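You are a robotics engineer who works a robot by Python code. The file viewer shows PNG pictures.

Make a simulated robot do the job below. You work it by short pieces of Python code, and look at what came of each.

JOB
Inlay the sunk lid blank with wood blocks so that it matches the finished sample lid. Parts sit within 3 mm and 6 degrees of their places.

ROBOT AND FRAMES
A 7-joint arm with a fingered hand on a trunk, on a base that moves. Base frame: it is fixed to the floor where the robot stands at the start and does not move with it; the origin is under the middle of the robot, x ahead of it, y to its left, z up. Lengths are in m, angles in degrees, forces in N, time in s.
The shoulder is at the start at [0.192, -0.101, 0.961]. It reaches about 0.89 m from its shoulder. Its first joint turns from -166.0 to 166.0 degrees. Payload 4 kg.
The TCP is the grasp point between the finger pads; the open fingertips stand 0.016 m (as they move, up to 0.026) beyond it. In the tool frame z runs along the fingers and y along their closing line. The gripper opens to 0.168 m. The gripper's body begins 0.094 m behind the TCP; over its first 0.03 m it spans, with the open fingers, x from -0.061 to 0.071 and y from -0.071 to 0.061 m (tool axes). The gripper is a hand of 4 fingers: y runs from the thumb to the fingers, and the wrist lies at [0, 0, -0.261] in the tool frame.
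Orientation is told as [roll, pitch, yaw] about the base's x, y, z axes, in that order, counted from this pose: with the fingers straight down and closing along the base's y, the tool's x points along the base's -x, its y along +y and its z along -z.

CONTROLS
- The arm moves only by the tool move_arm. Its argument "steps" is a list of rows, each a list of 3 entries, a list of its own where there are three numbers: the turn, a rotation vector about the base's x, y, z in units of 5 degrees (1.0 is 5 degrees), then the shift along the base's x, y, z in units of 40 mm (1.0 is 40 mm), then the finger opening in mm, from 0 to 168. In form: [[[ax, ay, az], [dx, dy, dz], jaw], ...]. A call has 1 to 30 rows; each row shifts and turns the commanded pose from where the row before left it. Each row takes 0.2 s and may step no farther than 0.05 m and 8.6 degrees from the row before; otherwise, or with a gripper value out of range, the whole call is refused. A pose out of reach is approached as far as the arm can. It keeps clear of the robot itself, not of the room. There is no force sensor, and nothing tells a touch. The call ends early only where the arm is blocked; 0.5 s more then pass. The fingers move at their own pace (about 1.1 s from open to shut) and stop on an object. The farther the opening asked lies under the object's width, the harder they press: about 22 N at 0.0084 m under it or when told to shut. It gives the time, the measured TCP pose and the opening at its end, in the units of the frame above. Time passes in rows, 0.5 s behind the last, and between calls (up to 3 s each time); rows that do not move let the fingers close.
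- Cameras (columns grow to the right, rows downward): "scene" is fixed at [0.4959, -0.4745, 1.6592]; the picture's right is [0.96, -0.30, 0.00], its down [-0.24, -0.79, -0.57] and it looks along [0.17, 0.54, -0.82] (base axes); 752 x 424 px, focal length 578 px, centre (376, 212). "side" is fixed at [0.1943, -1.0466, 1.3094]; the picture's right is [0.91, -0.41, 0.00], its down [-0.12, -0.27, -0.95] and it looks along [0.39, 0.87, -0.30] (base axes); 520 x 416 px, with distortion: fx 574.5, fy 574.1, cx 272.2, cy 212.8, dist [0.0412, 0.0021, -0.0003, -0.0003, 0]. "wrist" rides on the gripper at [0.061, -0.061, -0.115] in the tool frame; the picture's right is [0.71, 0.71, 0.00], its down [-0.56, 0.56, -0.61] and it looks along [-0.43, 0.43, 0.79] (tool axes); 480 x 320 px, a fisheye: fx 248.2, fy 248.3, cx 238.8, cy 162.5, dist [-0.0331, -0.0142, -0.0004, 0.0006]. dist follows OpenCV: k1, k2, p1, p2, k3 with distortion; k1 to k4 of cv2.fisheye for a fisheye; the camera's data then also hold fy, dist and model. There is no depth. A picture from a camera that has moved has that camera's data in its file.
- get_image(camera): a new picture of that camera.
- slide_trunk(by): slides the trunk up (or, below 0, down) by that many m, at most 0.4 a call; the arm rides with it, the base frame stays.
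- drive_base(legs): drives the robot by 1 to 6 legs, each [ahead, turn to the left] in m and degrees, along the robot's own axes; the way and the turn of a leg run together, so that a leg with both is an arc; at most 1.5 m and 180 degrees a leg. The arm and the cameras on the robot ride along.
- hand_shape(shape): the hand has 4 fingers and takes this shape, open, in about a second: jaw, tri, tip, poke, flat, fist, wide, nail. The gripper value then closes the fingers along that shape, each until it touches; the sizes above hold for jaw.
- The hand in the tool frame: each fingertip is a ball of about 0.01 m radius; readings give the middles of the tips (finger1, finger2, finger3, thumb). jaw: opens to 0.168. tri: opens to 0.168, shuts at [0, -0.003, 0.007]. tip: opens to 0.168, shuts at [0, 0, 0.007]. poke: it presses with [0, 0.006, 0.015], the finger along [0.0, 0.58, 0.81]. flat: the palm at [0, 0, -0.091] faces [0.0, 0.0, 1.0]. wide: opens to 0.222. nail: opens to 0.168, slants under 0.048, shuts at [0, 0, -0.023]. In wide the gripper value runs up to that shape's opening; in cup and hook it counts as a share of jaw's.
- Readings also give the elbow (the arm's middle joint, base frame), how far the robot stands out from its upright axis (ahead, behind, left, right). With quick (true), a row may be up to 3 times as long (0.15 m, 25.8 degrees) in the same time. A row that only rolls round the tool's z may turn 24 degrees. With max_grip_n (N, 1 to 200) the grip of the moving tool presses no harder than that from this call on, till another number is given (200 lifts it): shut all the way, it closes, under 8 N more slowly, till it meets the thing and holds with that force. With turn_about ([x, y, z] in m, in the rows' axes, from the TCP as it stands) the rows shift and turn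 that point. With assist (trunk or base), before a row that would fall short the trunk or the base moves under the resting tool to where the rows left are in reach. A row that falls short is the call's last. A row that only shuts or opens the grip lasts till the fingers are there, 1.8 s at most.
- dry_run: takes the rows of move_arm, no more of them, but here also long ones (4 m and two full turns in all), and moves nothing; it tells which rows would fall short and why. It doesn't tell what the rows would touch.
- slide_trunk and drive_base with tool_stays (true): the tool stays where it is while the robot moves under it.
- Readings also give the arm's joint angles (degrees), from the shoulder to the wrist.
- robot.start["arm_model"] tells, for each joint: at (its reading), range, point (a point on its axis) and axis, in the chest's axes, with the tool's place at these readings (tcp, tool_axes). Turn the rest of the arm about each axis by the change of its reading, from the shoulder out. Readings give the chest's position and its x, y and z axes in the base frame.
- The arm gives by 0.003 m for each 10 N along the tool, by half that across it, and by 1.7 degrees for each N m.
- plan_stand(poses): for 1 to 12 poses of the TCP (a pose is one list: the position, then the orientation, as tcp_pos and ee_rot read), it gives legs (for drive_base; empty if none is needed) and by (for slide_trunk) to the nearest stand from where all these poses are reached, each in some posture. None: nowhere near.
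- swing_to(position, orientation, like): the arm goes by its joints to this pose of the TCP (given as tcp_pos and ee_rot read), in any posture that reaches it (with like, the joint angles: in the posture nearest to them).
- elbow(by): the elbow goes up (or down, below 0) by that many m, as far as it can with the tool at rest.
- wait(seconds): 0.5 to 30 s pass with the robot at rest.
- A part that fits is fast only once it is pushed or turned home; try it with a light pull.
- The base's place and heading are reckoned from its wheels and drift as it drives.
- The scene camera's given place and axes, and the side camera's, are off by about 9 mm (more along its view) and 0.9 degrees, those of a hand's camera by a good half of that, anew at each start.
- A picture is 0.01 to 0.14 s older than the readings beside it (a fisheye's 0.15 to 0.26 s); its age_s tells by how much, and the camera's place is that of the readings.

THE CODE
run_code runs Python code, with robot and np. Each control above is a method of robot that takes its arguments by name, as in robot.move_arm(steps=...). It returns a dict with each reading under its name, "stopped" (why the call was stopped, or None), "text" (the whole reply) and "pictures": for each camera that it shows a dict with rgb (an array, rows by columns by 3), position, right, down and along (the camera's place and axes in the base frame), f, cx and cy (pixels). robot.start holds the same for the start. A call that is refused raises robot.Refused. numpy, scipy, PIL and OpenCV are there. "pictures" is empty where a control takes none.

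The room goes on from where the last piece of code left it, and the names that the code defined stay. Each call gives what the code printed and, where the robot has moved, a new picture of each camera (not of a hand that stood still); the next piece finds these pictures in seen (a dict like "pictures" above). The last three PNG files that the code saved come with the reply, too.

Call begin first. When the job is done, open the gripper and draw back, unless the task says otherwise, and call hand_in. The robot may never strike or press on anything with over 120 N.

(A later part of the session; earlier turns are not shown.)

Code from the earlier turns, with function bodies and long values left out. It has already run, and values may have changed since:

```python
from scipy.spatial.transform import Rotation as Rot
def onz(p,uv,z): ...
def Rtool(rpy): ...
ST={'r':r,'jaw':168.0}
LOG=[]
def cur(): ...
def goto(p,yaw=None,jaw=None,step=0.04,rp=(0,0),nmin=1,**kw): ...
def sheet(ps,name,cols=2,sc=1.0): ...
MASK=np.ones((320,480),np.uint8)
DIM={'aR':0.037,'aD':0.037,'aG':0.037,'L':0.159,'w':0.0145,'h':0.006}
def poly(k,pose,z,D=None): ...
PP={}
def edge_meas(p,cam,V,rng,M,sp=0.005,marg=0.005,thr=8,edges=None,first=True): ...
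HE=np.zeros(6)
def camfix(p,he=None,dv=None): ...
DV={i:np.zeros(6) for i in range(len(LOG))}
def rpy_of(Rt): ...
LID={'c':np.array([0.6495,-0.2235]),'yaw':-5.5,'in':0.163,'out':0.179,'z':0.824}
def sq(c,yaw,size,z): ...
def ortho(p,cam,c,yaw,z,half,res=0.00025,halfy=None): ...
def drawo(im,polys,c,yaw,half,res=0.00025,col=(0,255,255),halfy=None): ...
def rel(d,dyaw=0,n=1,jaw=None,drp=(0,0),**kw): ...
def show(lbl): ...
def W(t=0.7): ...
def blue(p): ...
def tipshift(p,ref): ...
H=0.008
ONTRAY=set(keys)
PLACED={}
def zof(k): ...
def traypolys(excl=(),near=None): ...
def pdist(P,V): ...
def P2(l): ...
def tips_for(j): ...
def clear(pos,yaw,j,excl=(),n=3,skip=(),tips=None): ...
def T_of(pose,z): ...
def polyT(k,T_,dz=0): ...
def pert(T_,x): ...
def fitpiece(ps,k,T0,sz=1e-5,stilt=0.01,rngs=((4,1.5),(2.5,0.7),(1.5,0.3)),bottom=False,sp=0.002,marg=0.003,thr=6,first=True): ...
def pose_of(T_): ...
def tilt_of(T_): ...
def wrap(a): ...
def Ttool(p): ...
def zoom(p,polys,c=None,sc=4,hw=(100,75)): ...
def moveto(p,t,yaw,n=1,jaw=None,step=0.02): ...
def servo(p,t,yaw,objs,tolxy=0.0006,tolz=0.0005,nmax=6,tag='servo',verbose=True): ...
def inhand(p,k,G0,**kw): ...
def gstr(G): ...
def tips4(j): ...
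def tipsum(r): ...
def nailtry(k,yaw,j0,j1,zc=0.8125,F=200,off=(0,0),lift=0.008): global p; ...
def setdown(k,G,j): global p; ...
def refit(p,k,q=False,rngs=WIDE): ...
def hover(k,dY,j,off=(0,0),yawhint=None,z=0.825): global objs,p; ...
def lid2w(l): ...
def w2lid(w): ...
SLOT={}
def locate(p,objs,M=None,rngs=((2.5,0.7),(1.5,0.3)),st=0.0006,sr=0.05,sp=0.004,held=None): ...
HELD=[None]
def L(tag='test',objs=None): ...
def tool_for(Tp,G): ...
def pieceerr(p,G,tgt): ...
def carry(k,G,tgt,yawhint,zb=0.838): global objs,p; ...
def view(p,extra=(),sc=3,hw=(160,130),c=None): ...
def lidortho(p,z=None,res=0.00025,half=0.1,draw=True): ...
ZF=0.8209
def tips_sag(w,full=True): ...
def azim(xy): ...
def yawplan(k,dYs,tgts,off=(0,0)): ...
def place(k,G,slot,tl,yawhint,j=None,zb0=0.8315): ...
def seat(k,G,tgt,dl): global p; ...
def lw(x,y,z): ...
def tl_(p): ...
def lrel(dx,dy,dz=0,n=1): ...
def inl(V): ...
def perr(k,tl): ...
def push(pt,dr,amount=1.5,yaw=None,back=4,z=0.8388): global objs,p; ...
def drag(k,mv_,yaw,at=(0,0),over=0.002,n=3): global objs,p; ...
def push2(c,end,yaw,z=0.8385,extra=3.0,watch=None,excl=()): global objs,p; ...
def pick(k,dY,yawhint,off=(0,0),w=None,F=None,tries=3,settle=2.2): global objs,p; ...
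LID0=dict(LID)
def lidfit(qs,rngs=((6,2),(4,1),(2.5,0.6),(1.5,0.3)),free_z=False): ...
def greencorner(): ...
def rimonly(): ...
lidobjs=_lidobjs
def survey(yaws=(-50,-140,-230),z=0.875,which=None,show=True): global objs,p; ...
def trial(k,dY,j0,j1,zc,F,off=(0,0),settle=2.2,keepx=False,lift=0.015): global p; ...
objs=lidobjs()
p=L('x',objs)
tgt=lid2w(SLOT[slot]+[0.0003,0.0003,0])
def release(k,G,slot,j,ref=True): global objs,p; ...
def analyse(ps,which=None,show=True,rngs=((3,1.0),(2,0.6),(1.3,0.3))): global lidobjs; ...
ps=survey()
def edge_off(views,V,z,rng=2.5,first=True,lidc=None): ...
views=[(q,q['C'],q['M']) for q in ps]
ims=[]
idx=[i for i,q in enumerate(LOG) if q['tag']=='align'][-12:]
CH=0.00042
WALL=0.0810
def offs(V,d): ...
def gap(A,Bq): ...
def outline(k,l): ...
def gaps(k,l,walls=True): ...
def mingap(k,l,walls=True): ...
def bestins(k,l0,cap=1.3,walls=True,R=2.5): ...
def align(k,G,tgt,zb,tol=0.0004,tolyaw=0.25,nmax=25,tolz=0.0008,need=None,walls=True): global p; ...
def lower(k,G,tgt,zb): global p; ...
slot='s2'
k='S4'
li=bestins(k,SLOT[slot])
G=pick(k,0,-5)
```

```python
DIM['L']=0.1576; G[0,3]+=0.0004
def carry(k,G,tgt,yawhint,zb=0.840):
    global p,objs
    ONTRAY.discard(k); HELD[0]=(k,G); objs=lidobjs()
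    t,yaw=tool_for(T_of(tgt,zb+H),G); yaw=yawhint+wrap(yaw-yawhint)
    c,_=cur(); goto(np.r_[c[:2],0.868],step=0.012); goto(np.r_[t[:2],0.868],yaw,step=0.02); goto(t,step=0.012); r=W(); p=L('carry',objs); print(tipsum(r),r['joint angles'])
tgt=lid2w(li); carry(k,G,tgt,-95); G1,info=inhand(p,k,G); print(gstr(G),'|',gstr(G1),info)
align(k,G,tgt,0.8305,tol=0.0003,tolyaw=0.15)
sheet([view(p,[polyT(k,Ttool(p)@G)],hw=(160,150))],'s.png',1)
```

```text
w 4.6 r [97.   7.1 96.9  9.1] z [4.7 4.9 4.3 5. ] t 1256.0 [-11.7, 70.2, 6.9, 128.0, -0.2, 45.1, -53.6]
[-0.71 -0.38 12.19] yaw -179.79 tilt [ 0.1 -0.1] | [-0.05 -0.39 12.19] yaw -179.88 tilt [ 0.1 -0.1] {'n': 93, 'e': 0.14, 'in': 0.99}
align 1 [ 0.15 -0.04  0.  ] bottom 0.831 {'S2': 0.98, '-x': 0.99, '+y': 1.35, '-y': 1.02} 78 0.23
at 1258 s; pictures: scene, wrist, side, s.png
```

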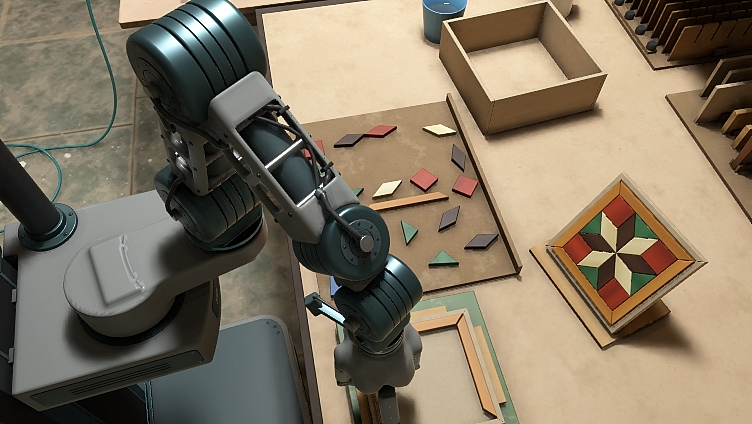

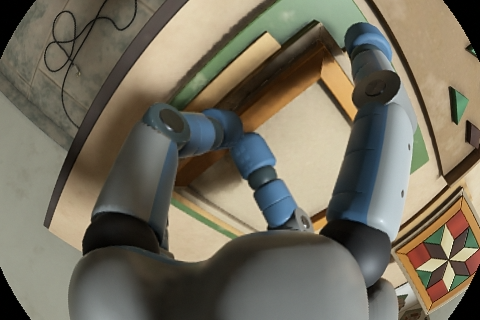

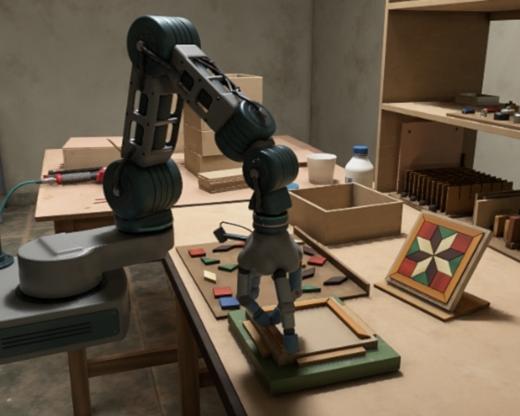

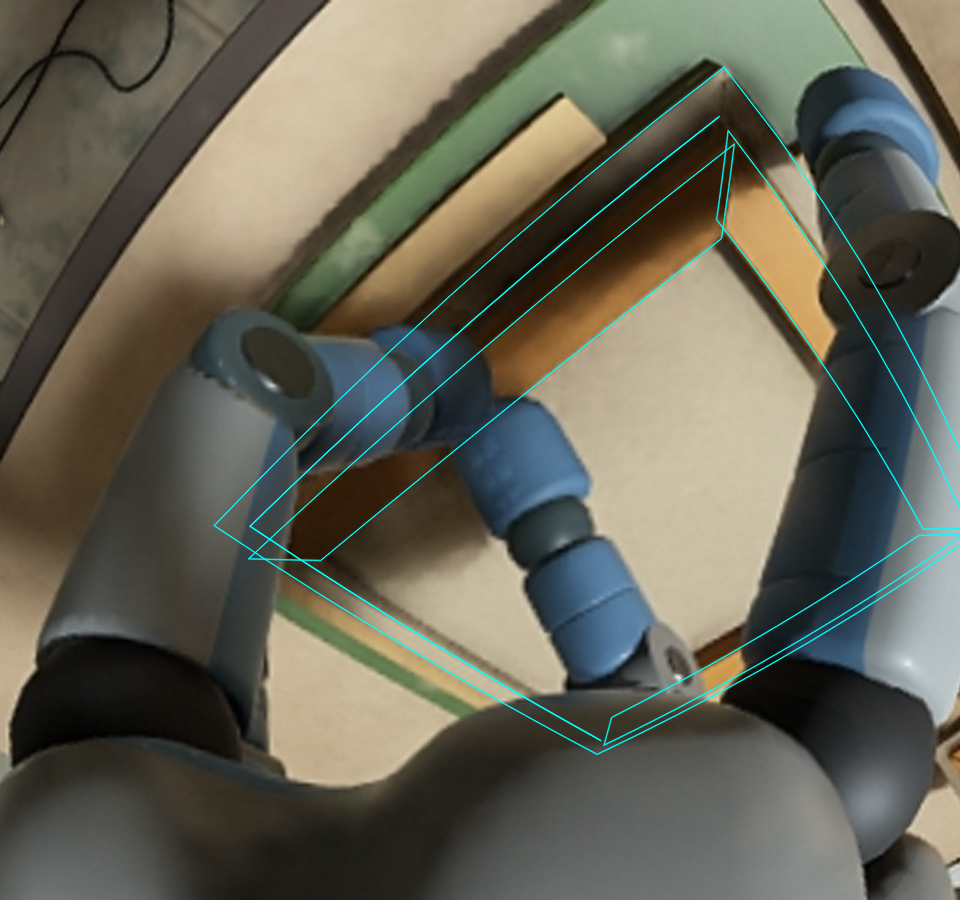

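```python
G[0,3]=-0.0004
for zb in (0.8268,0.8225): lower(k,G,tgt,zb)
tgt=lid2w(SLOT[slot]+[-0.0003,0.0004,0]); align(k,G,tgt,0.8222,tol=0.0004,tolyaw=0.15)
lower(k,G,tgt,0.8212); release(k,G,slot,10); ps=survey()
```

```text
lower 0.8268 bottom 0.8262 err [ 0.01  0.56 -0.01] seen [-0.04  1.08  0.15] {'n': 83, 'e': 0.1, 'in': 0.89} {'S2': 0.65, '-x': 0.84, '+y': 0.75, '-y': 1.62}
lower 0.8225 bottom 0.8225 err [1.22 0.25 0.11] seen [1.13 0.44 0.22] {'n': 90, 'e': 0.17, 'in': 0.81} {'S2': 0.1, '-x': 1.9, '+y': 1.08, '-y': 1.3}
align 1 [ 0.33 -0.17  0.08] bottom 0.8224 {'S2': 1.11, '-x': 0.38, '+y': 0.97, '-y': 1.4} 68 0.18
lower 0.8212 bottom 0.8215 err [ 0.38 -0.23 -0.01] seen [0.31 0.55 0.04] {'n': 95, 'e': 0.16, 'in': 0.79} {'S2': 1.05, '-x': 0.53, '+y': 1.01, '-y': 1.36}
 open w 11.0 r [124.1  14.8 124.4  15. ] z [-12.7   6.9 -13.2   7.1] t 1265.4
S4 moved [0.11 0.49 0.1 ] {'n': 96, 'e': 0.12, 'in': 0.94}
S4 s2 off nominal [0.15 0.67] 0.09
lid [ 0.6465 -0.2257] -4.77 from start [-2.9 -3.2] 0.66 res 0.32 [[1.9, 0.3, -0.1], [0.3, -0.6, 1.3], [-2.3, 0.3, 0.7]]
S2 s1 off [0.46 0.28] -0.01 dz 0.2 [-0.   0.1] {'n': 436, 'e': 0.11, 'in': 0.94}
S1 s0 off [ 0.16 -0.59] 0.1 dz 0.0 [-1.3 -0.2] {'n': 458, 'e': 0.15, 'in': 0.94}
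S4 s2 off [-0.27  0.67] -0.16 dz 0.0 [0.4 0. ] {'n': 415, 'e': 0.15, 'in': 0.87}
at 1278 s; pictures: scene, wrist, side, s.png
```

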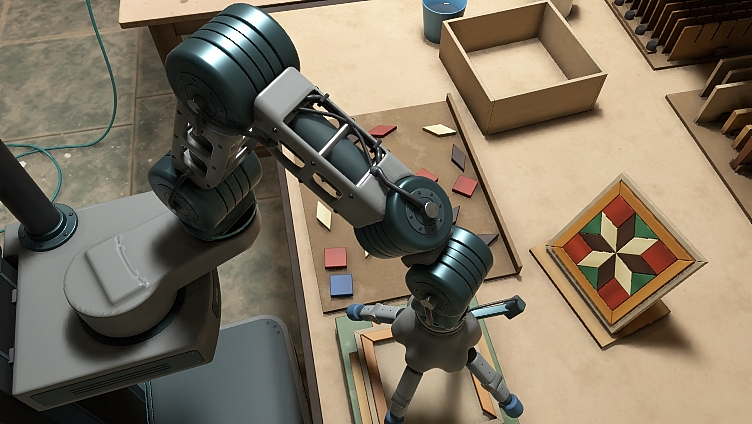

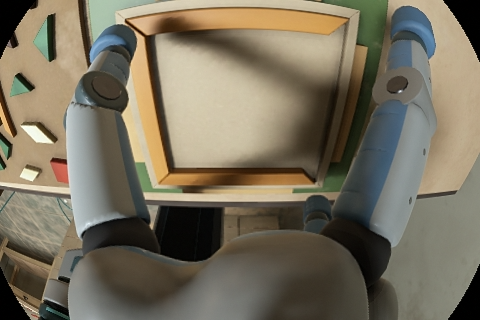

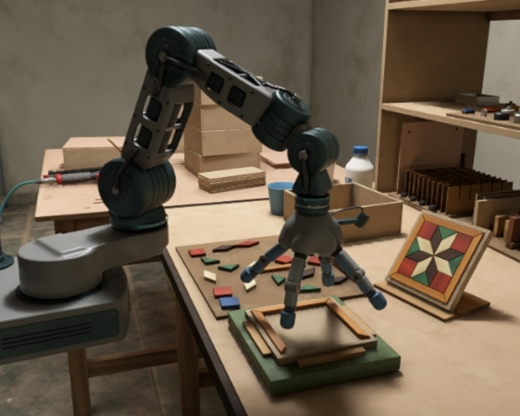

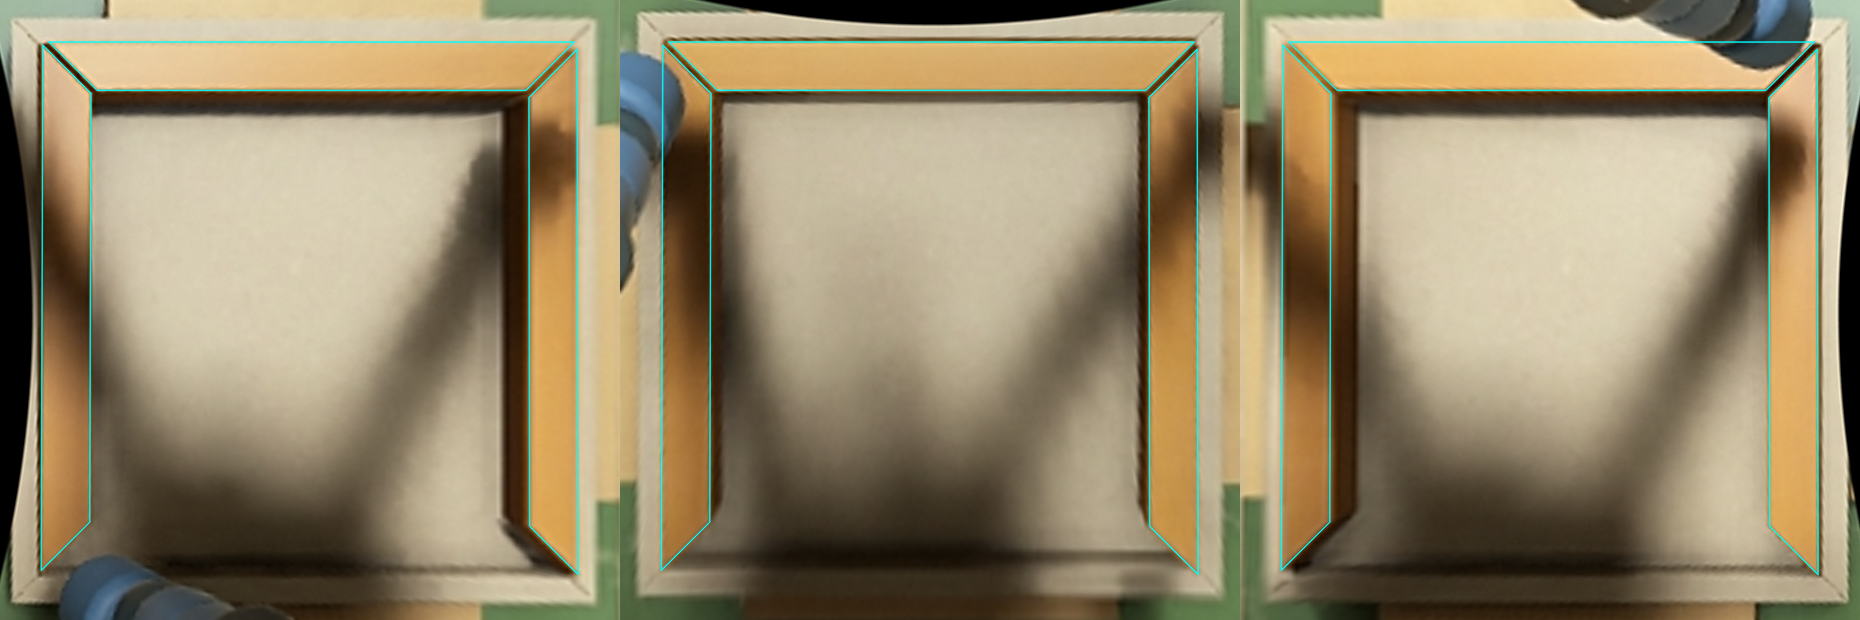

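```python
def symt(k,l):
    n={'R':4,'C':2,'D':2}.get(k[0],1); return [lid2w(l+[0,0,360/n*i]) for i in range(n)]
def tips_sag(w,full=True):
    s_=[0.0975,0,0.0052] if full else [0.107,0,0.0005]
    return [s_,[0,w/2000,0.006],[-s_[0],0,s_[2]],[0,-w/2000,0.006]]
def showplan(k,dYs,l,off=(0,0)):
    for o in yawplan(k,dYs,symt(k,l),off): print([float(x) if not isinstance(x,tuple) else x for x in o])
k='R3'; slot='r0'; showplan(k,(0,90,180,270),SLOT[slot])
```

```text
[0.0, -134.5, -4.8, 45.0, (0.9, 'rail'), -4.8]
[0.0, -134.5, -274.8, 29.0, (0.9, 'rail'), 85.2]
[0.0, -134.5, -184.8, 119.0, (0.9, 'rail'), 175.2]
[0.0, -134.5, -94.8, 130.0, (0.9, 'rail'), 265.2]
[90.0, -44.5, -184.8, 119.0, (3.7, 'rail'), 85.2]
[90.0, -44.5, -94.8, 124.0, (3.7, 'rail'), 175.2]
[90.0, -44.5, -4.8, 45.0, (3.7, 'rail'), 265.2]
[180.0, 45.5, -94.8, 34.0, (0.9, 'rail'), 85.2]
[180.0, 45.5, -4.8, 34.0, (0.9, 'rail'), 175.2]
[270.0, -224.5, -94.8, 40.0, (3.7, 'rail'), -4.8]
[270.0, -224.5, -274.8, 29.0, (3.7, 'rail'), 175.2]
[270.0, -224.5, -184.8, 40.0, (3.7, 'rail'), 265.2]
at 1278 s; pictures: none, as the robot has not moved
```

```python
import inspect
showplan('R3',[0,90,180,270],SLOT['r0'])
```

```text
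[0.0, -134.5, -4.8, 45.0, (0.9, 'rail'), -4.8]
[0.0, -134.5, -274.8, 29.0, (0.9, 'rail'), 85.2]
[0.0, -134.5, -184.8, 119.0, (0.9, 'rail'), 175.2]
[0.0, -134.5, -94.8, 130.0, (0.9, 'rail'), 265.2]
[90.0, -44.5, -184.8, 119.0, (3.7, 'rail'), 85.2]
[90.0, -44.5, -94.8, 124.0, (3.7, 'rail'), 175.2]
[90.0, -44.5, -4.8, 45.0, (3.7, 'rail'), 265.2]
[180.0, 45.5, -94.8, 34.0, (0.9, 'rail'), 85.2]
[180.0, 45.5, -4.8, 34.0, (0.9, 'rail'), 175.2]
[270.0, -224.5, -94.8, 40.0, (3.7, 'rail'), -4.8]
[270.0, -224.5, -274.8, 29.0, (3.7, 'rail'), 175.2]
[270.0, -224.5, -184.8, 40.0, (3.7, 'rail'), 265.2]
at 1278 s; pictures: none, as the robot has not moved
```

```python
k='R3'; G=pick(k,90,-44.5); print(G is not None)
```

```text
R3 moved [-0.25 -0.07 -0.01] {'n': 56, 'e': 0.21, 'in': 0.8}
[-27.1, 24.6, 36.9, 90.3, 0.1, 52.7, -43.1]
 down [-0.1 -0.  12.9] w 23.8 r [124.1  22.9 124.4  21.6] z [-12.7   7.4 -13.2   6.9] t 1298.8
 moved in closing (piece axes) [-0.07  0.09] -0.27
 shut [ 0.19  0.41 14.18] yaw -89.87 tilt [0.1 0. ] w 17.4 r [105.6  18.8 105.4  17.6] z [-0.1  6.8 -0.4  6.3] t 1301.8
 lift [0.8426 0.0981 0.8269] [ 0.26  1.02 14.18] yaw -90.91 tilt [0.1 0. ] {'n': 31, 'e': 0.25, 'in': 0.87} w 17.1 r [105.6  18.8 105.4  17.6] z [-0.1  6.8 -0.4  6.3] t 1303.7 HELD
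True
at 1304 s; pictures: scene, wrist, side
```

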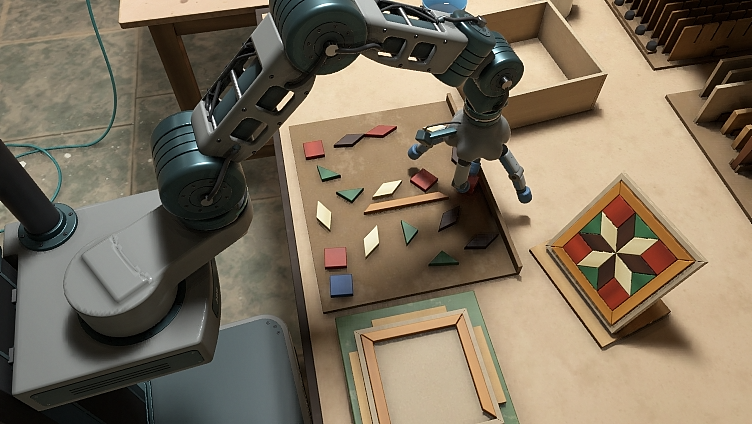

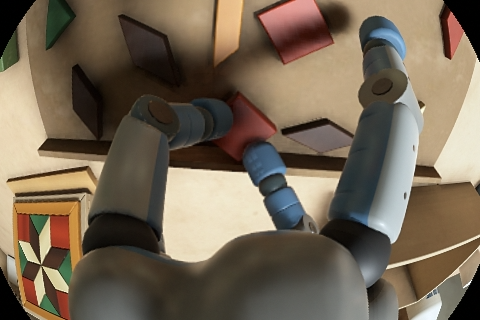

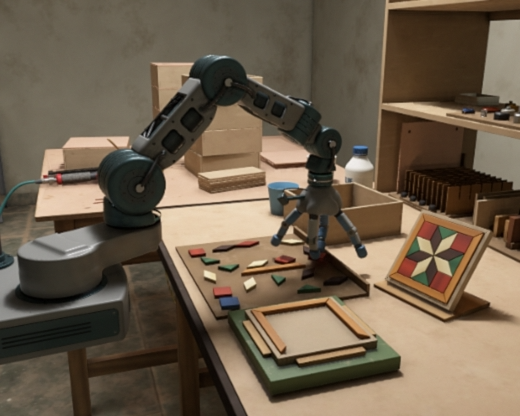

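```python
def outw(slot,m):
    l=SLOT[slot].copy(); 
    if slot[0]=='r': l[:2]+=np.sign(l[:2])*m/1000
    else: l[:2]+=l[:2]/np.linalg.norm(l[:2])*m/1000
    return l
lf=outw('r0',0.0)+[0,0,180]; li=outw('r0',-1.5)+[0,0,180]
print(gaps(k,lf),gaps(k,li),lid2w(li))
tgt=lid2w(li); carry(k,G,tgt,-94.8)
G1,info=inhand(p,k,G); print(gstr(G),gstr(G1),info)
```

```text
{'S2': 0.88, 'S1': 0.67} {'S2': 2.38, 'S1': 2.17} [  0.6944  -0.1852 175.2295]
w 17.1 r [105.6  18.8 105.4  17.6] z [-0.1  6.8 -0.4  6.3] t 1310.1 [-14.2, 53.7, 17.9, 111.9, 0.0, 50.2, -34.7]
[ 0.19  0.41 14.18] yaw -89.87 tilt [0.1 0. ] [ 0.42  0.93 14.18] yaw -90.24 tilt [0.1 0. ] {'n': 32, 'e': 0.23, 'in': 0.78}
at 1310 s; pictures: scene, wrist, side
```

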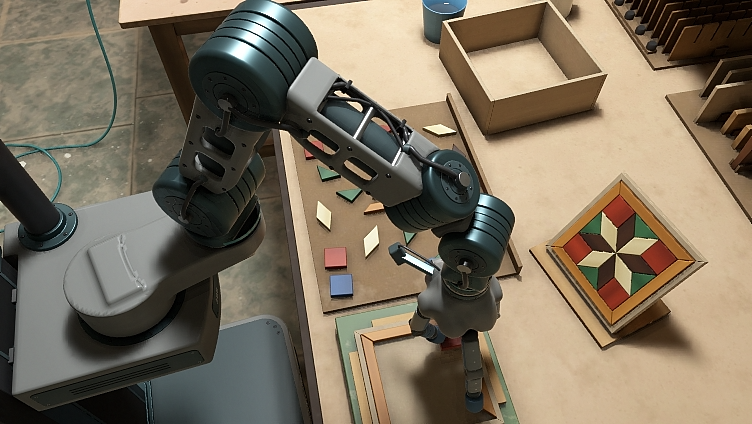

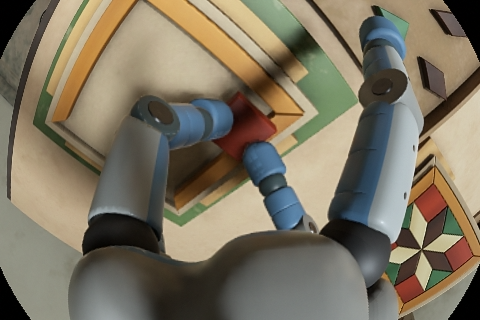

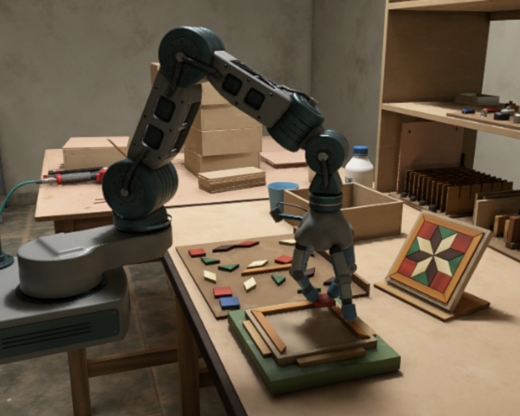

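```python
G=G1; HELD[0]=(k,G)
align(k,G,tgt,0.8305,tol=0.0005)
G1=lower(k,G,tgt,0.8268); G1=lower(k,G,tgt,0.8225)
lf=SLOT['r0']+[0.0004,0.0006,180]; fin=lid2w(lf)
align(k,G,fin,0.8222,tol=0.0003)
G1=lower(k,G,fin,0.8212)
```

```text
align 2 [-0.09  0.42 -0.16] bottom 0.8304 {'S2': 1.91, 'S1': 2.21} 303 0.17
lower 0.8268 bottom 0.8254 err [-0.95  0.69 -0.2 ] seen [-1.4   0.59 -0.41] {'n': 28, 'e': 0.12, 'in': 0.89} {'S2': 1.64}
lower 0.8225 bottom 0.8223 err [-0.92  0.73 -0.16] seen [-1.01  0.54 -0.23] {'n': 29, 'e': 0.08, 'in': 0.9} {'S2': 1.61}
align 2 [ 0.05 -0.16 -0.18] bottom 0.8221 {'S2': 0.38, 'S1': 0.16} 305 0.19
lower 0.8212 bottom 0.822 err [ 0.12 -0.11 -0.18] seen [-0.48  0.22 -3.6 ] {'n': 33, 'e': 0.5, 'in': 0.61} {'S2': 0.34, 'S1': 0.09}
at 1319 s; pictures: scene, wrist, side
```

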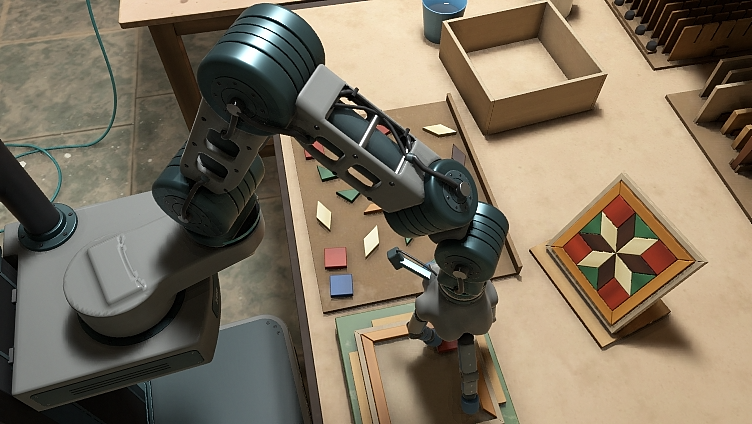

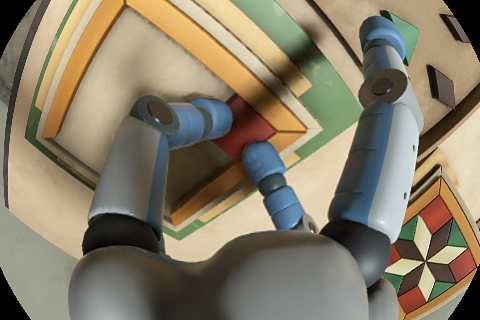

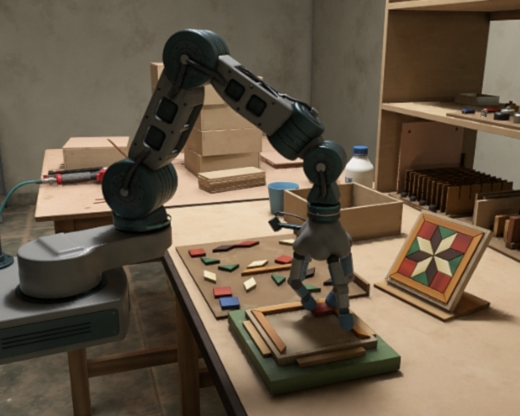

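```python
release(k,G,'r0',27); ps=survey()
```

```text
open w 27.8 r [124.3  24.1 124.2  22.5] z [-12.1   6.5 -12.    7.3] t 1322.0
R3 moved [-0.77  0.97 -0.15] {'n': 47, 'e': 0.16, 'in': 0.7}
R3 r0 off nominal [-0.33  1.39] -0.33
lid [ 0.6462 -0.2244] -5.04 from start [-3.2 -1.9] 0.38 res 0.34 [[0.8, 0.4, 0.1], [0.2, 0.1, 0.7], [-1.0, -0.5, 0.2]]
S2 s1 off [0.5  0.35] 0.06 dz 0.3 [0.1 0.8] {'n': 445, 'e': 0.13, 'in': 0.95}
S1 s0 off [ 0.33 -0.28] 0.03 dz -0.1 [-2.7 -0. ] {'n': 456, 'e': 0.17, 'in': 0.98}
S4 s2 off [-0.17  0.79] -0.08 dz -0.0 [ 0.9 -0.3] {'n': 429, 'e': 0.16, 'in': 0.87}
R3 r0 off [-0.2   0.25] 0.01 dz -0.2 [1.9 1.2] {'n': 176, 'e': 0.29, 'in': 0.79}
at 1334 s; pictures: scene, wrist, side, s.png
```

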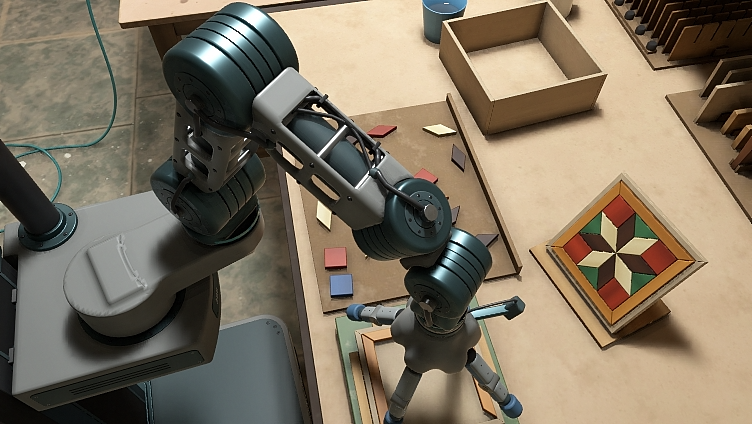

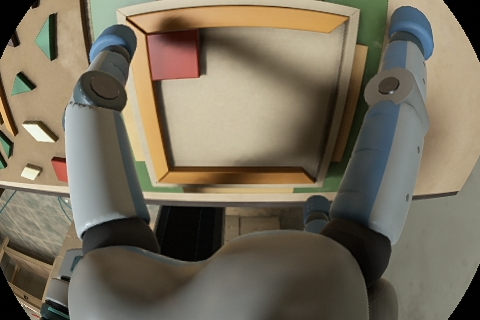

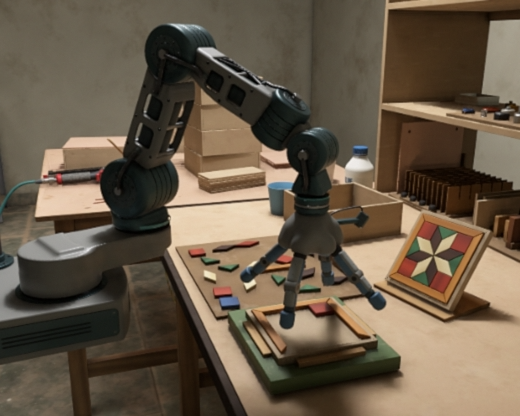

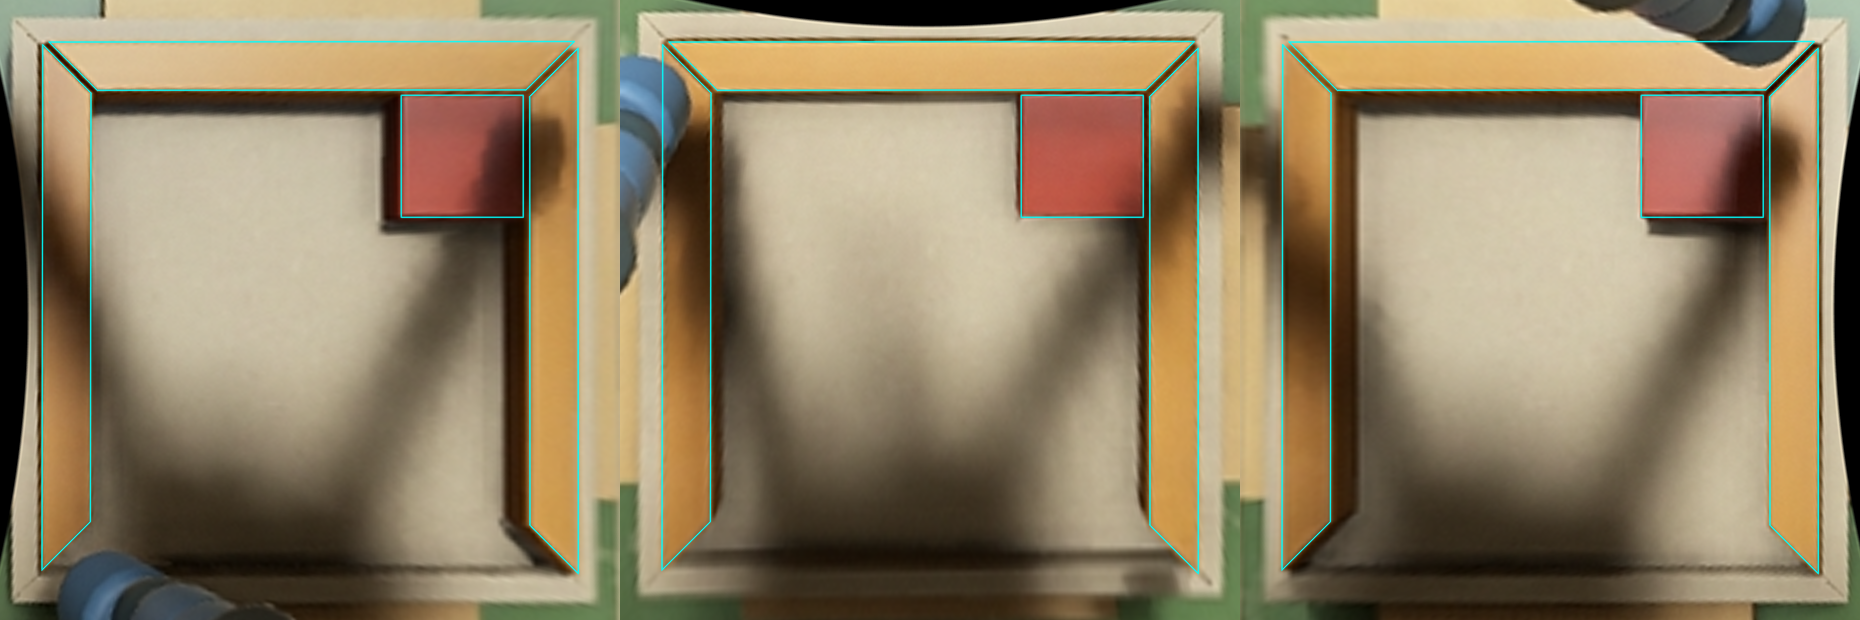

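```python
k='S3'; showplan(k,[0,180],SLOT['s3'])
li=bestins(k,SLOT['s3']); print((li-SLOT['s3'])*1000,gaps(k,li))
```

```text
[0.0, -4.6, -5.0, 31.0, (11.4, 'C2'), 355.0]
[180.0, -184.6, -185.0, 81.0, (11.4, 'C2'), 355.0]
[-0.25  0.5   0.  ] {'S1': 0.9, 'S4': 1.23, '+x': 1.44, '-x': 0.94, '-y': 0.96}
at 1334 s; pictures: none, as the robot has not moved
```

```python
G=pick(k,180,-184.6); print(G is not None)
if G is not None:
    tgt=lid2w(li); carry(k,G,tgt,-185.0)
    G1,info=inhand(p,k,G); print(gstr(G),gstr(G1),info)
```

```text
S3 moved [-0.05  0.05 -0.11] {'n': 137, 'e': 0.13, 'in': 0.99}
[-43.8, 47.0, 20.6, 116.7, -0.3, 42.3, 91.5]
 down [-0.1  0.5 11.9] w 5.1 r [123.9  12.2 123.8  12.9] z [-13.1   6.4 -13.7   6.6] t 1353.0
 moved in closing (piece axes) [0.36 0.21] -0.09
 shut [-0.12  0.29 12.06] yaw -0.06 tilt [-0.2 -0. ] w 5.0 r [98.7  8.1 99.2  7.7] z [4.  5.1 5.  3.8] t 1356.0
 lift [0.7244 0.0974 0.8262] [ 0.13  0.21 12.06] yaw 0.07 tilt [-0.2 -0. ] {'n': 106, 'e': 0.18, 'in': 0.99} w 5.0 r [97.3  8.1 98.   7.7] z [4.8 5.1 3.9 3.8] t 1358.1 HELD
True
w 5.0 r [97.3  8.1 98.   7.7] z [4.8 5.1 3.9 3.8] t 1365.2 [-5.0, 60.6, 22.0, 106.5, -0.8, 51.3, 40.3]
[-0.12  0.29 12.06] yaw -0.06 tilt [-0.2 -0. ] [ 0.   -0.02 12.06] yaw 0.08 tilt [-0.2 -0. ] {'n': 105, 'e': 0.22, 'in': 0.86}
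at 1365 s; pictures: scene, wrist, side
```

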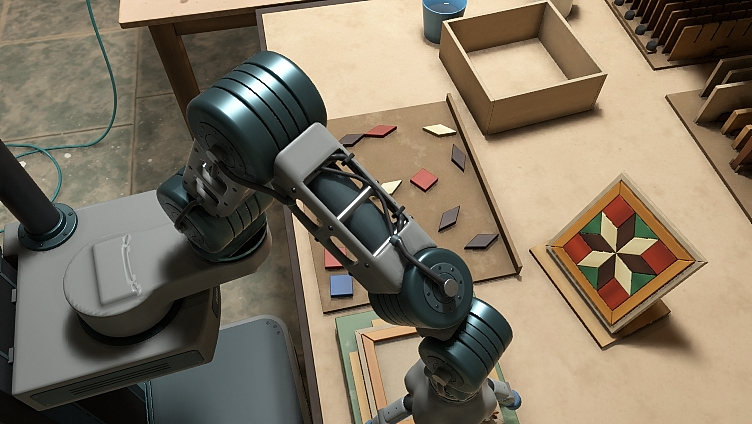

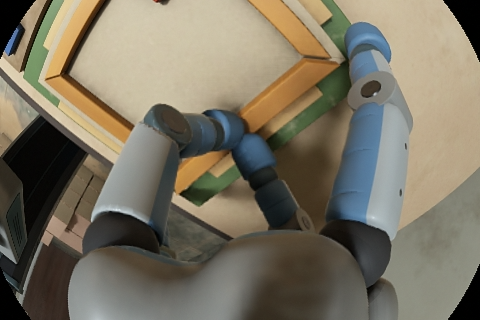

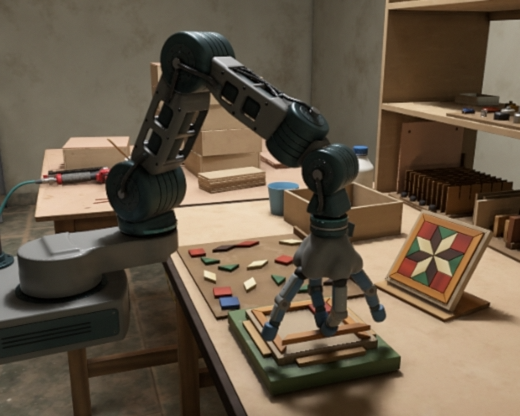

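```python
G=G.copy(); G[:2,3]=(G[:2,3]+G1[:2,3])/2; HELD[0]=(k,G)
align(k,G,tgt,0.8303,tol=0.0003,tolyaw=0.15)
G1=lower(k,G,tgt,0.8270)
```

```text
align 6 [-0.17 -0.09  0.  ] bottom 0.8306 {'S1': 1.09, 'S4': 1.18, '+x': 1.6, '-x': 0.77, '-y': 0.87} 151 0.15
lower 0.827 bottom 0.8269 err [-0.16 -0.14 -0.09] seen [ 0.12 -0.38  0.18] {'n': 104, 'e': 0.22, 'in': 0.67} {'S1': 1.18, 'S4': 1.16, '+x': 1.6, '-x': 0.77, '-y': 0.7}
at 1374 s; pictures: scene, wrist, side
```

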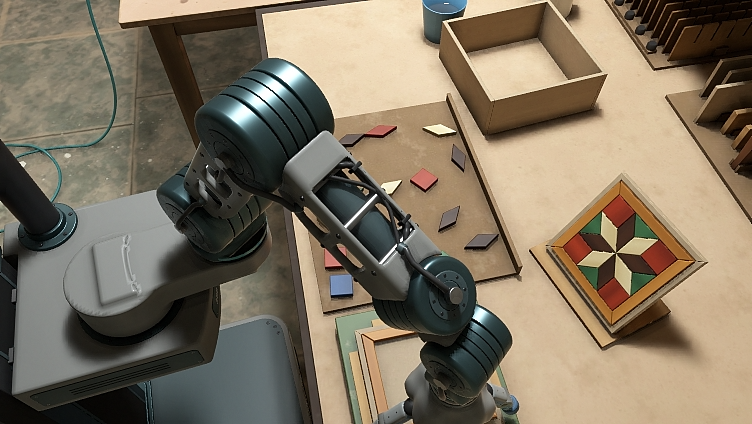

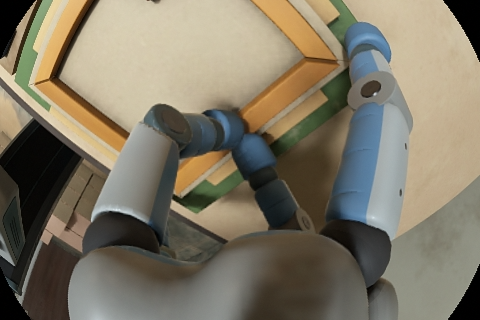

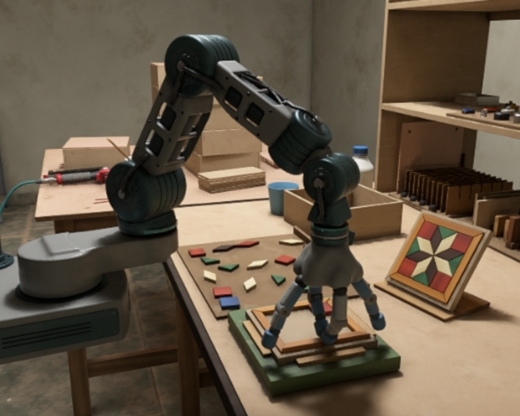

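```python
li2=SLOT['s3']+[0.0,0.0010,0]; print(gaps(k,li2)); tgt=lid2w(li2)
align(k,G,tgt,0.8268,tol=0.0003,tolyaw=0.15)
G1=lower(k,G,tgt,0.8240); G1=lower(k,G,tgt,0.8222); print(tipsum(W()))
```

```text
{'S1': 0.37, 'S4': 1.05, '+x': 1.19, '-x': 1.19, '-y': 1.46}
align 1 [-0.17  0.22 -0.08] bottom 0.8267 {'S1': 0.4, 'S4': 0.72, '+x': 1.37, '-x': 1.01, '-y': 1.57} 181 0.16
lower 0.824 bottom 0.8245 err [-0.1   0.21 -0.05] seen [-0.1  -0.02  0.18] {'n': 106, 'e': 0.24, 'in': 0.63} {'S1': 0.34, 'S4': 0.8, '+x': 1.29, '-x': 1.08, '-y': 1.6}
lower 0.8222 bottom 0.8221 err [-0.81  0.35 -0.03] seen [-0.35 -0.2  -0.03] {'n': 106, 'e': 0.24, 'in': 0.64} {'S1': 0.72, 'S4': 0.21, '+x': 2.0, '-x': 0.37, '-y': 1.78}
w 5.0 r [97.3  8.1 98.   7.7] z [4.8 5.1 3.9 3.8] t 1377.8
at 1378 s; pictures: scene, wrist, side
```

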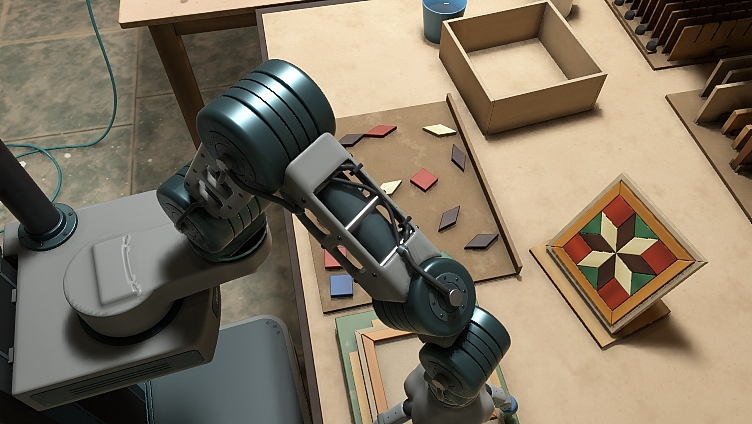

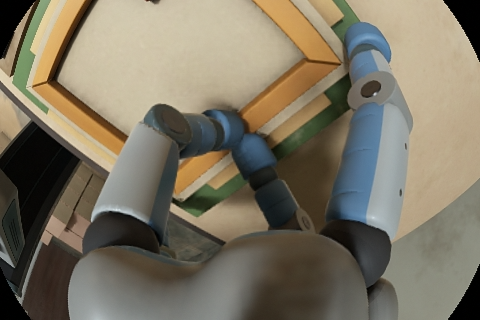

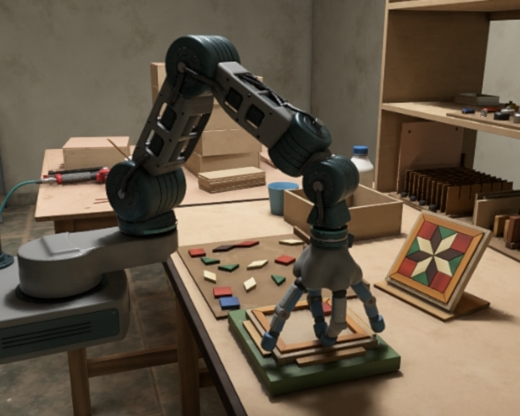

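```python
fin=lid2w(SLOT['s3']+[0.0,-0.0002,0])
align(k,G,fin,0.8220,tol=0.0003,tolyaw=0.15)
G1=lower(k,G,fin,0.8212)
release(k,G,'s3',10); ps=survey()
```

```text
align 6 [-0.26 -0.1  -0.05] bottom 0.8217 {'S1': 1.52, 'S4': 1.75, '+x': 1.45, '-x': 0.92, '-y': 0.09} 183 0.2
lower 0.8212 bottom 0.8216 err [ 0.78 -0.05  0.02] seen [ 1.04 -0.52  0.05] {'n': 108, 'e': 0.18, 'in': 0.66} {'S1': 0.69, 'S4': 2.51, '+x': 0.4, '-x': 1.97, '-y': 0.18}
 open w 9.7 r [124.1  15.8 123.5  14.5] z [-13.7   6.3 -13.5   6.5] t 1387.5
S3 moved [0.13 0.07 0.  ] {'n': 105, 'e': 0.31, 'in': 0.67}
S3 s3 off nominal [ 0.91 -0.17] 0.02
lid [ 0.647  -0.2261] -5.03 from start [-2.4 -3.5] 0.4 res 0.34 [[-3.2, 1.0, 0.1], [1.5, -0.7, 1.1], [1.7, -0.3, 0.9]]
S2 s1 off [0.29 0.36] 0.09 dz 0.2 [-0.2 -0.1] {'n': 446, 'e': 0.12, 'in': 0.94}
S1 s0 off [ 0.3  -0.06] -0.08 dz 0.0 [-3.  0.] {'n': 451, 'e': 0.14, 'in': 0.96}
S4 s2 off [-0.33  0.9 ] 0.07 dz 0.1 [ 0.4 -0.1] {'n': 422, 'e': 0.13, 'in': 0.88}
R3 r0 off [-0.1   0.25] -0.35 dz -0.3 [1.4 1.8] {'n': 169, 'e': 0.24, 'in': 0.81}
S3 s3 off [0.51 0.29] -0.3 dz 0.1 [0.2 0.9] {'n': 355, 'e': 0.16, 'in': 0.96}
at 1400 s; pictures: scene, wrist, side, s.png
```

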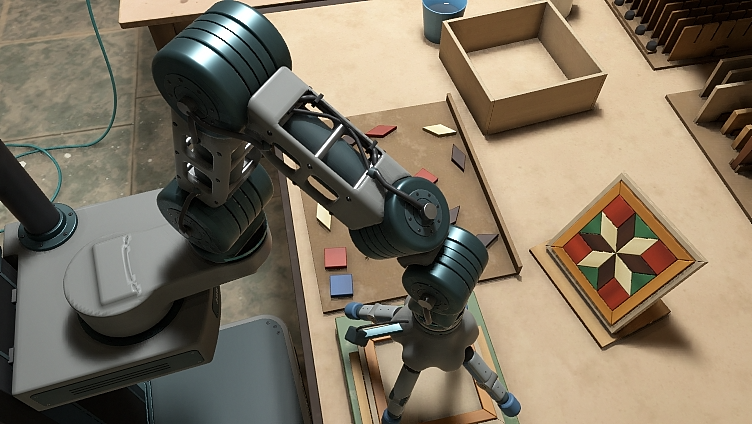

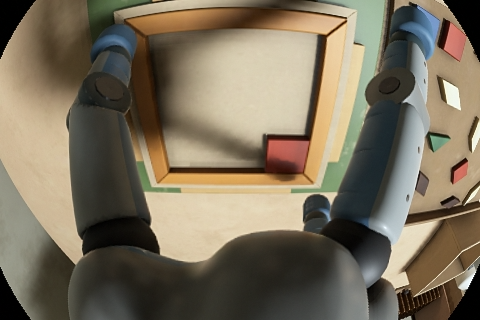

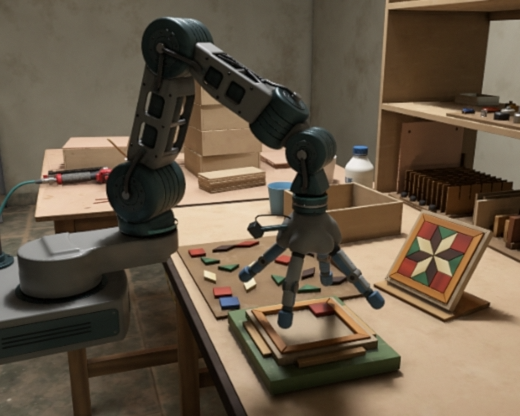

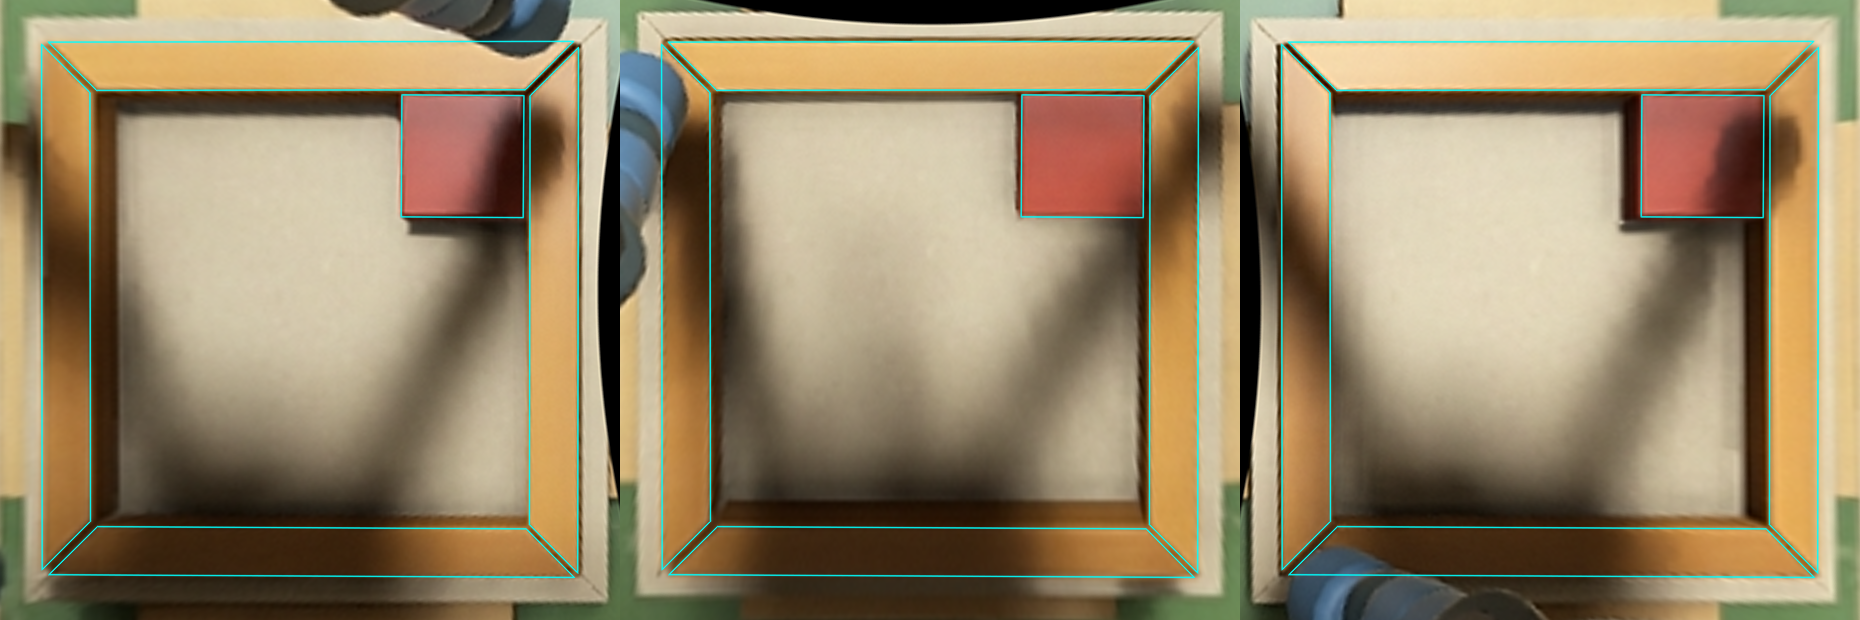

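```python
for k,s in (('R2','r3'),('R4','r2'),('R1','r1')):
    print(k,s); showplan(k,[0,90,180,270],SLOT[s])
```

```text
R2 r3
[0.0, -149.6, -5.0, 37.0, (3.7, 'D2'), -5.0]
[0.0, -149.6, -275.0, 37.0, (3.7, 'D2'), 85.0]
[0.0, -149.6, -185.0, 110.0, (3.7, 'D2'), 175.0]
[0.0, -149.6, -95.0, 110.0, (3.7, 'D2'), 265.0]
[90.0, -59.6, -185.0, 127.0, (13.9, 'D3'), 85.0]
[90.0, -59.6, -95.0, 127.0, (13.9, 'D3'), 175.0]
[90.0, -59.6, -5.0, 37.0, (13.9, 'D3'), 265.0]
[180.0, 30.4, -95.0, 54.0, (3.7, 'D2'), 85.0]
[180.0, 30.4, -5.0, 37.0, (3.7, 'D2'), 175.0]
[270.0, -239.6, -95.0, 20.0, (13.9, 'D3'), -5.0]
[270.0, -239.6, -275.0, 20.0, (13.9, 'D3'), 175.0]
[270.0, -239.6, -185.0, 20.0, (13.9, 'D3'), 265.0]
R4 r2
[0.0, -103.5, -5.0, 28.0, (-2.0, 'jig'), -5.0]
[0.0, -103.5, -275.0, 46.0, (-2.0, 'jig'), 85.0]
[0.0, -103.5, -185.0, 136.0, (-2.0, 'jig'), 175.0]
[0.0, -103.5, -95.0, 118.0, (-2.0, 'jig'), 265.0]
[90.0, -13.5, -185.0, 70.0, (4.1, 'xb'), 85.0]
[90.0, -13.5, -95.0, 70.0, (4.1, 'xb'), 175.0]
[90.0, -13.5, -5.0, 28.0, (4.1, 'xb'), 265.0]
[270.0, -193.5, -95.0, 94.0, (4.1, 'xb'), -5.0]
[270.0, -193.5, -275.0, 46.0, (4.1, 'xb'), 175.0]
[270.0, -193.5, -185.0, 94.0, (4.1, 'xb'), 265.0]
R1 r1
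[0.0, -94.5, -5.0, 37.0, (7.2, 'D1'), -5.0]
[0.0, -94.5, -185.0, 127.0, (7.2, 'D1'), 175.0]
[0.0, -94.5, -95.0, 127.0, (7.2, 'D1'), 265.0]
[90.0, -4.5, -95.0, 119.0, (9.2, 'G1'), 175.0]
[90.0, -4.5, -5.0, 37.0, (9.2, 'G1'), 265.0]
[180.0, 85.5, -5.0, 29.0, (7.2, 'D1'), 175.0]
[270.0, -184.5, -95.0, 45.0, (9.2, 'G1'), -5.0]
[270.0, -184.5, -5.0, 37.0, (9.2, 'G1'), 85.0]
[270.0, -184.5, -275.0, 37.0, (9.2, 'G1'), 175.0]
[270.0, -184.5, -185.0, 45.0, (9.2, 'G1'), 265.0]
at 1400 s; pictures: none, as the robot has not moved
```

```python
def sq_in(k,G,slot,sym,yawhint,m=0.8):
    l0=SLOT[slot]+[0,0,sym]; sg=np.r_[np.sign(l0[:2]),0]/1000
    tgt=lid2w(l0-2.0*sg); carry(k,G,tgt,yawhint)
    G1,info=inhand(p,k,G); print(gstr(G),'|',gstr(G1),info)
    if info['in']>0.7 and np.linalg.norm(G1[:3,3]-G[:3,3])<0.0015: G=G1
    HELD[0]=(k,G)
    align(k,G,tgt,0.8305,tol=0.0007); lower(k,G,tgt,0.8268); lower(k,G,tgt,0.8222)
    fin=lid2w(l0+m*sg); align(k,G,fin,0.8218,tol=0.0003,nmax=10,tolz=0.0006)
    return G,fin
k='R2'; G=pick(k,90,-59.6)
if G is not None: G,fin=sq_in(k,G,'r3',180,-95)
```

```text
R2 moved [-0.81  0.09  0.03] {'n': 50, 'e': 0.34, 'in': 0.68}
[-38.7, 33.9, 27.1, 106.1, -0.1, 46.7, -25.6]
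 down [ 0.9  0.2 12.3] w 23.9 r [125.   22.5 124.6  21.7] z [-13.2   6.9 -12.7   6.7] t 1420.9
 moved in closing (piece axes) [0.22 0.04] -0.24
 shut [ 1.07 -0.15 14.09] yaw -89.80 tilt [-0.1  0.3] w 16.3 r [109.5  17.5 107.5  18.4] z [-1.3  6.8 -0.8  6.6] t 1423.9
 lift [0.7714 0.1337 0.827 ] [ 0.96  0.52 14.09] yaw -89.67 tilt [-0.1  0.3] {'n': 34, 'e': 0.23, 'in': 0.85} w 15.9 r [105.5  17.5 107.2  18.4] z [ 0.4  6.8 -0.1  6.6] t 1425.8 HELD
w 15.8 r [105.5  17.5 107.2  18.4] z [ 0.4  6.8 -0.1  6.6] t 1433.0 [-3.5, 50.7, 23.8, 103.2, -0.2, 53.1, -42.2]
[ 1.07 -0.15 14.09] yaw -89.80 tilt [-0.1  0.3] | [ 1.08  0.22 14.09] yaw -90.28 tilt [-0.1  0.3] {'n': 31, 'e': 0.22, 'in': 0.81}
align 1 [-0.31 -0.21  0.01] bottom 0.8308 {'S3': 2.24} 183 0.23
lower 0.8268 bottom 0.8269 err [-0.24 -0.21 -0.  ] seen [ 0.27 -0.3   0.25] {'n': 30, 'e': 0.11, 'in': 0.97} {'S3': 2.23}
lower 0.8222 bottom 0.8222 err [ 0.27  0.65 -0.01] seen [0.25 0.57 0.31] {'n': 26, 'e': 0.16, 'in': 0.73} {'S1': 2.56}
align 3 [ 0.18 -0.14  0.02] bottom 0.8221 {'S1': -0.16, 'S3': -0.48} 176 0.27
at 1441 s; pictures: scene, wrist, side
```

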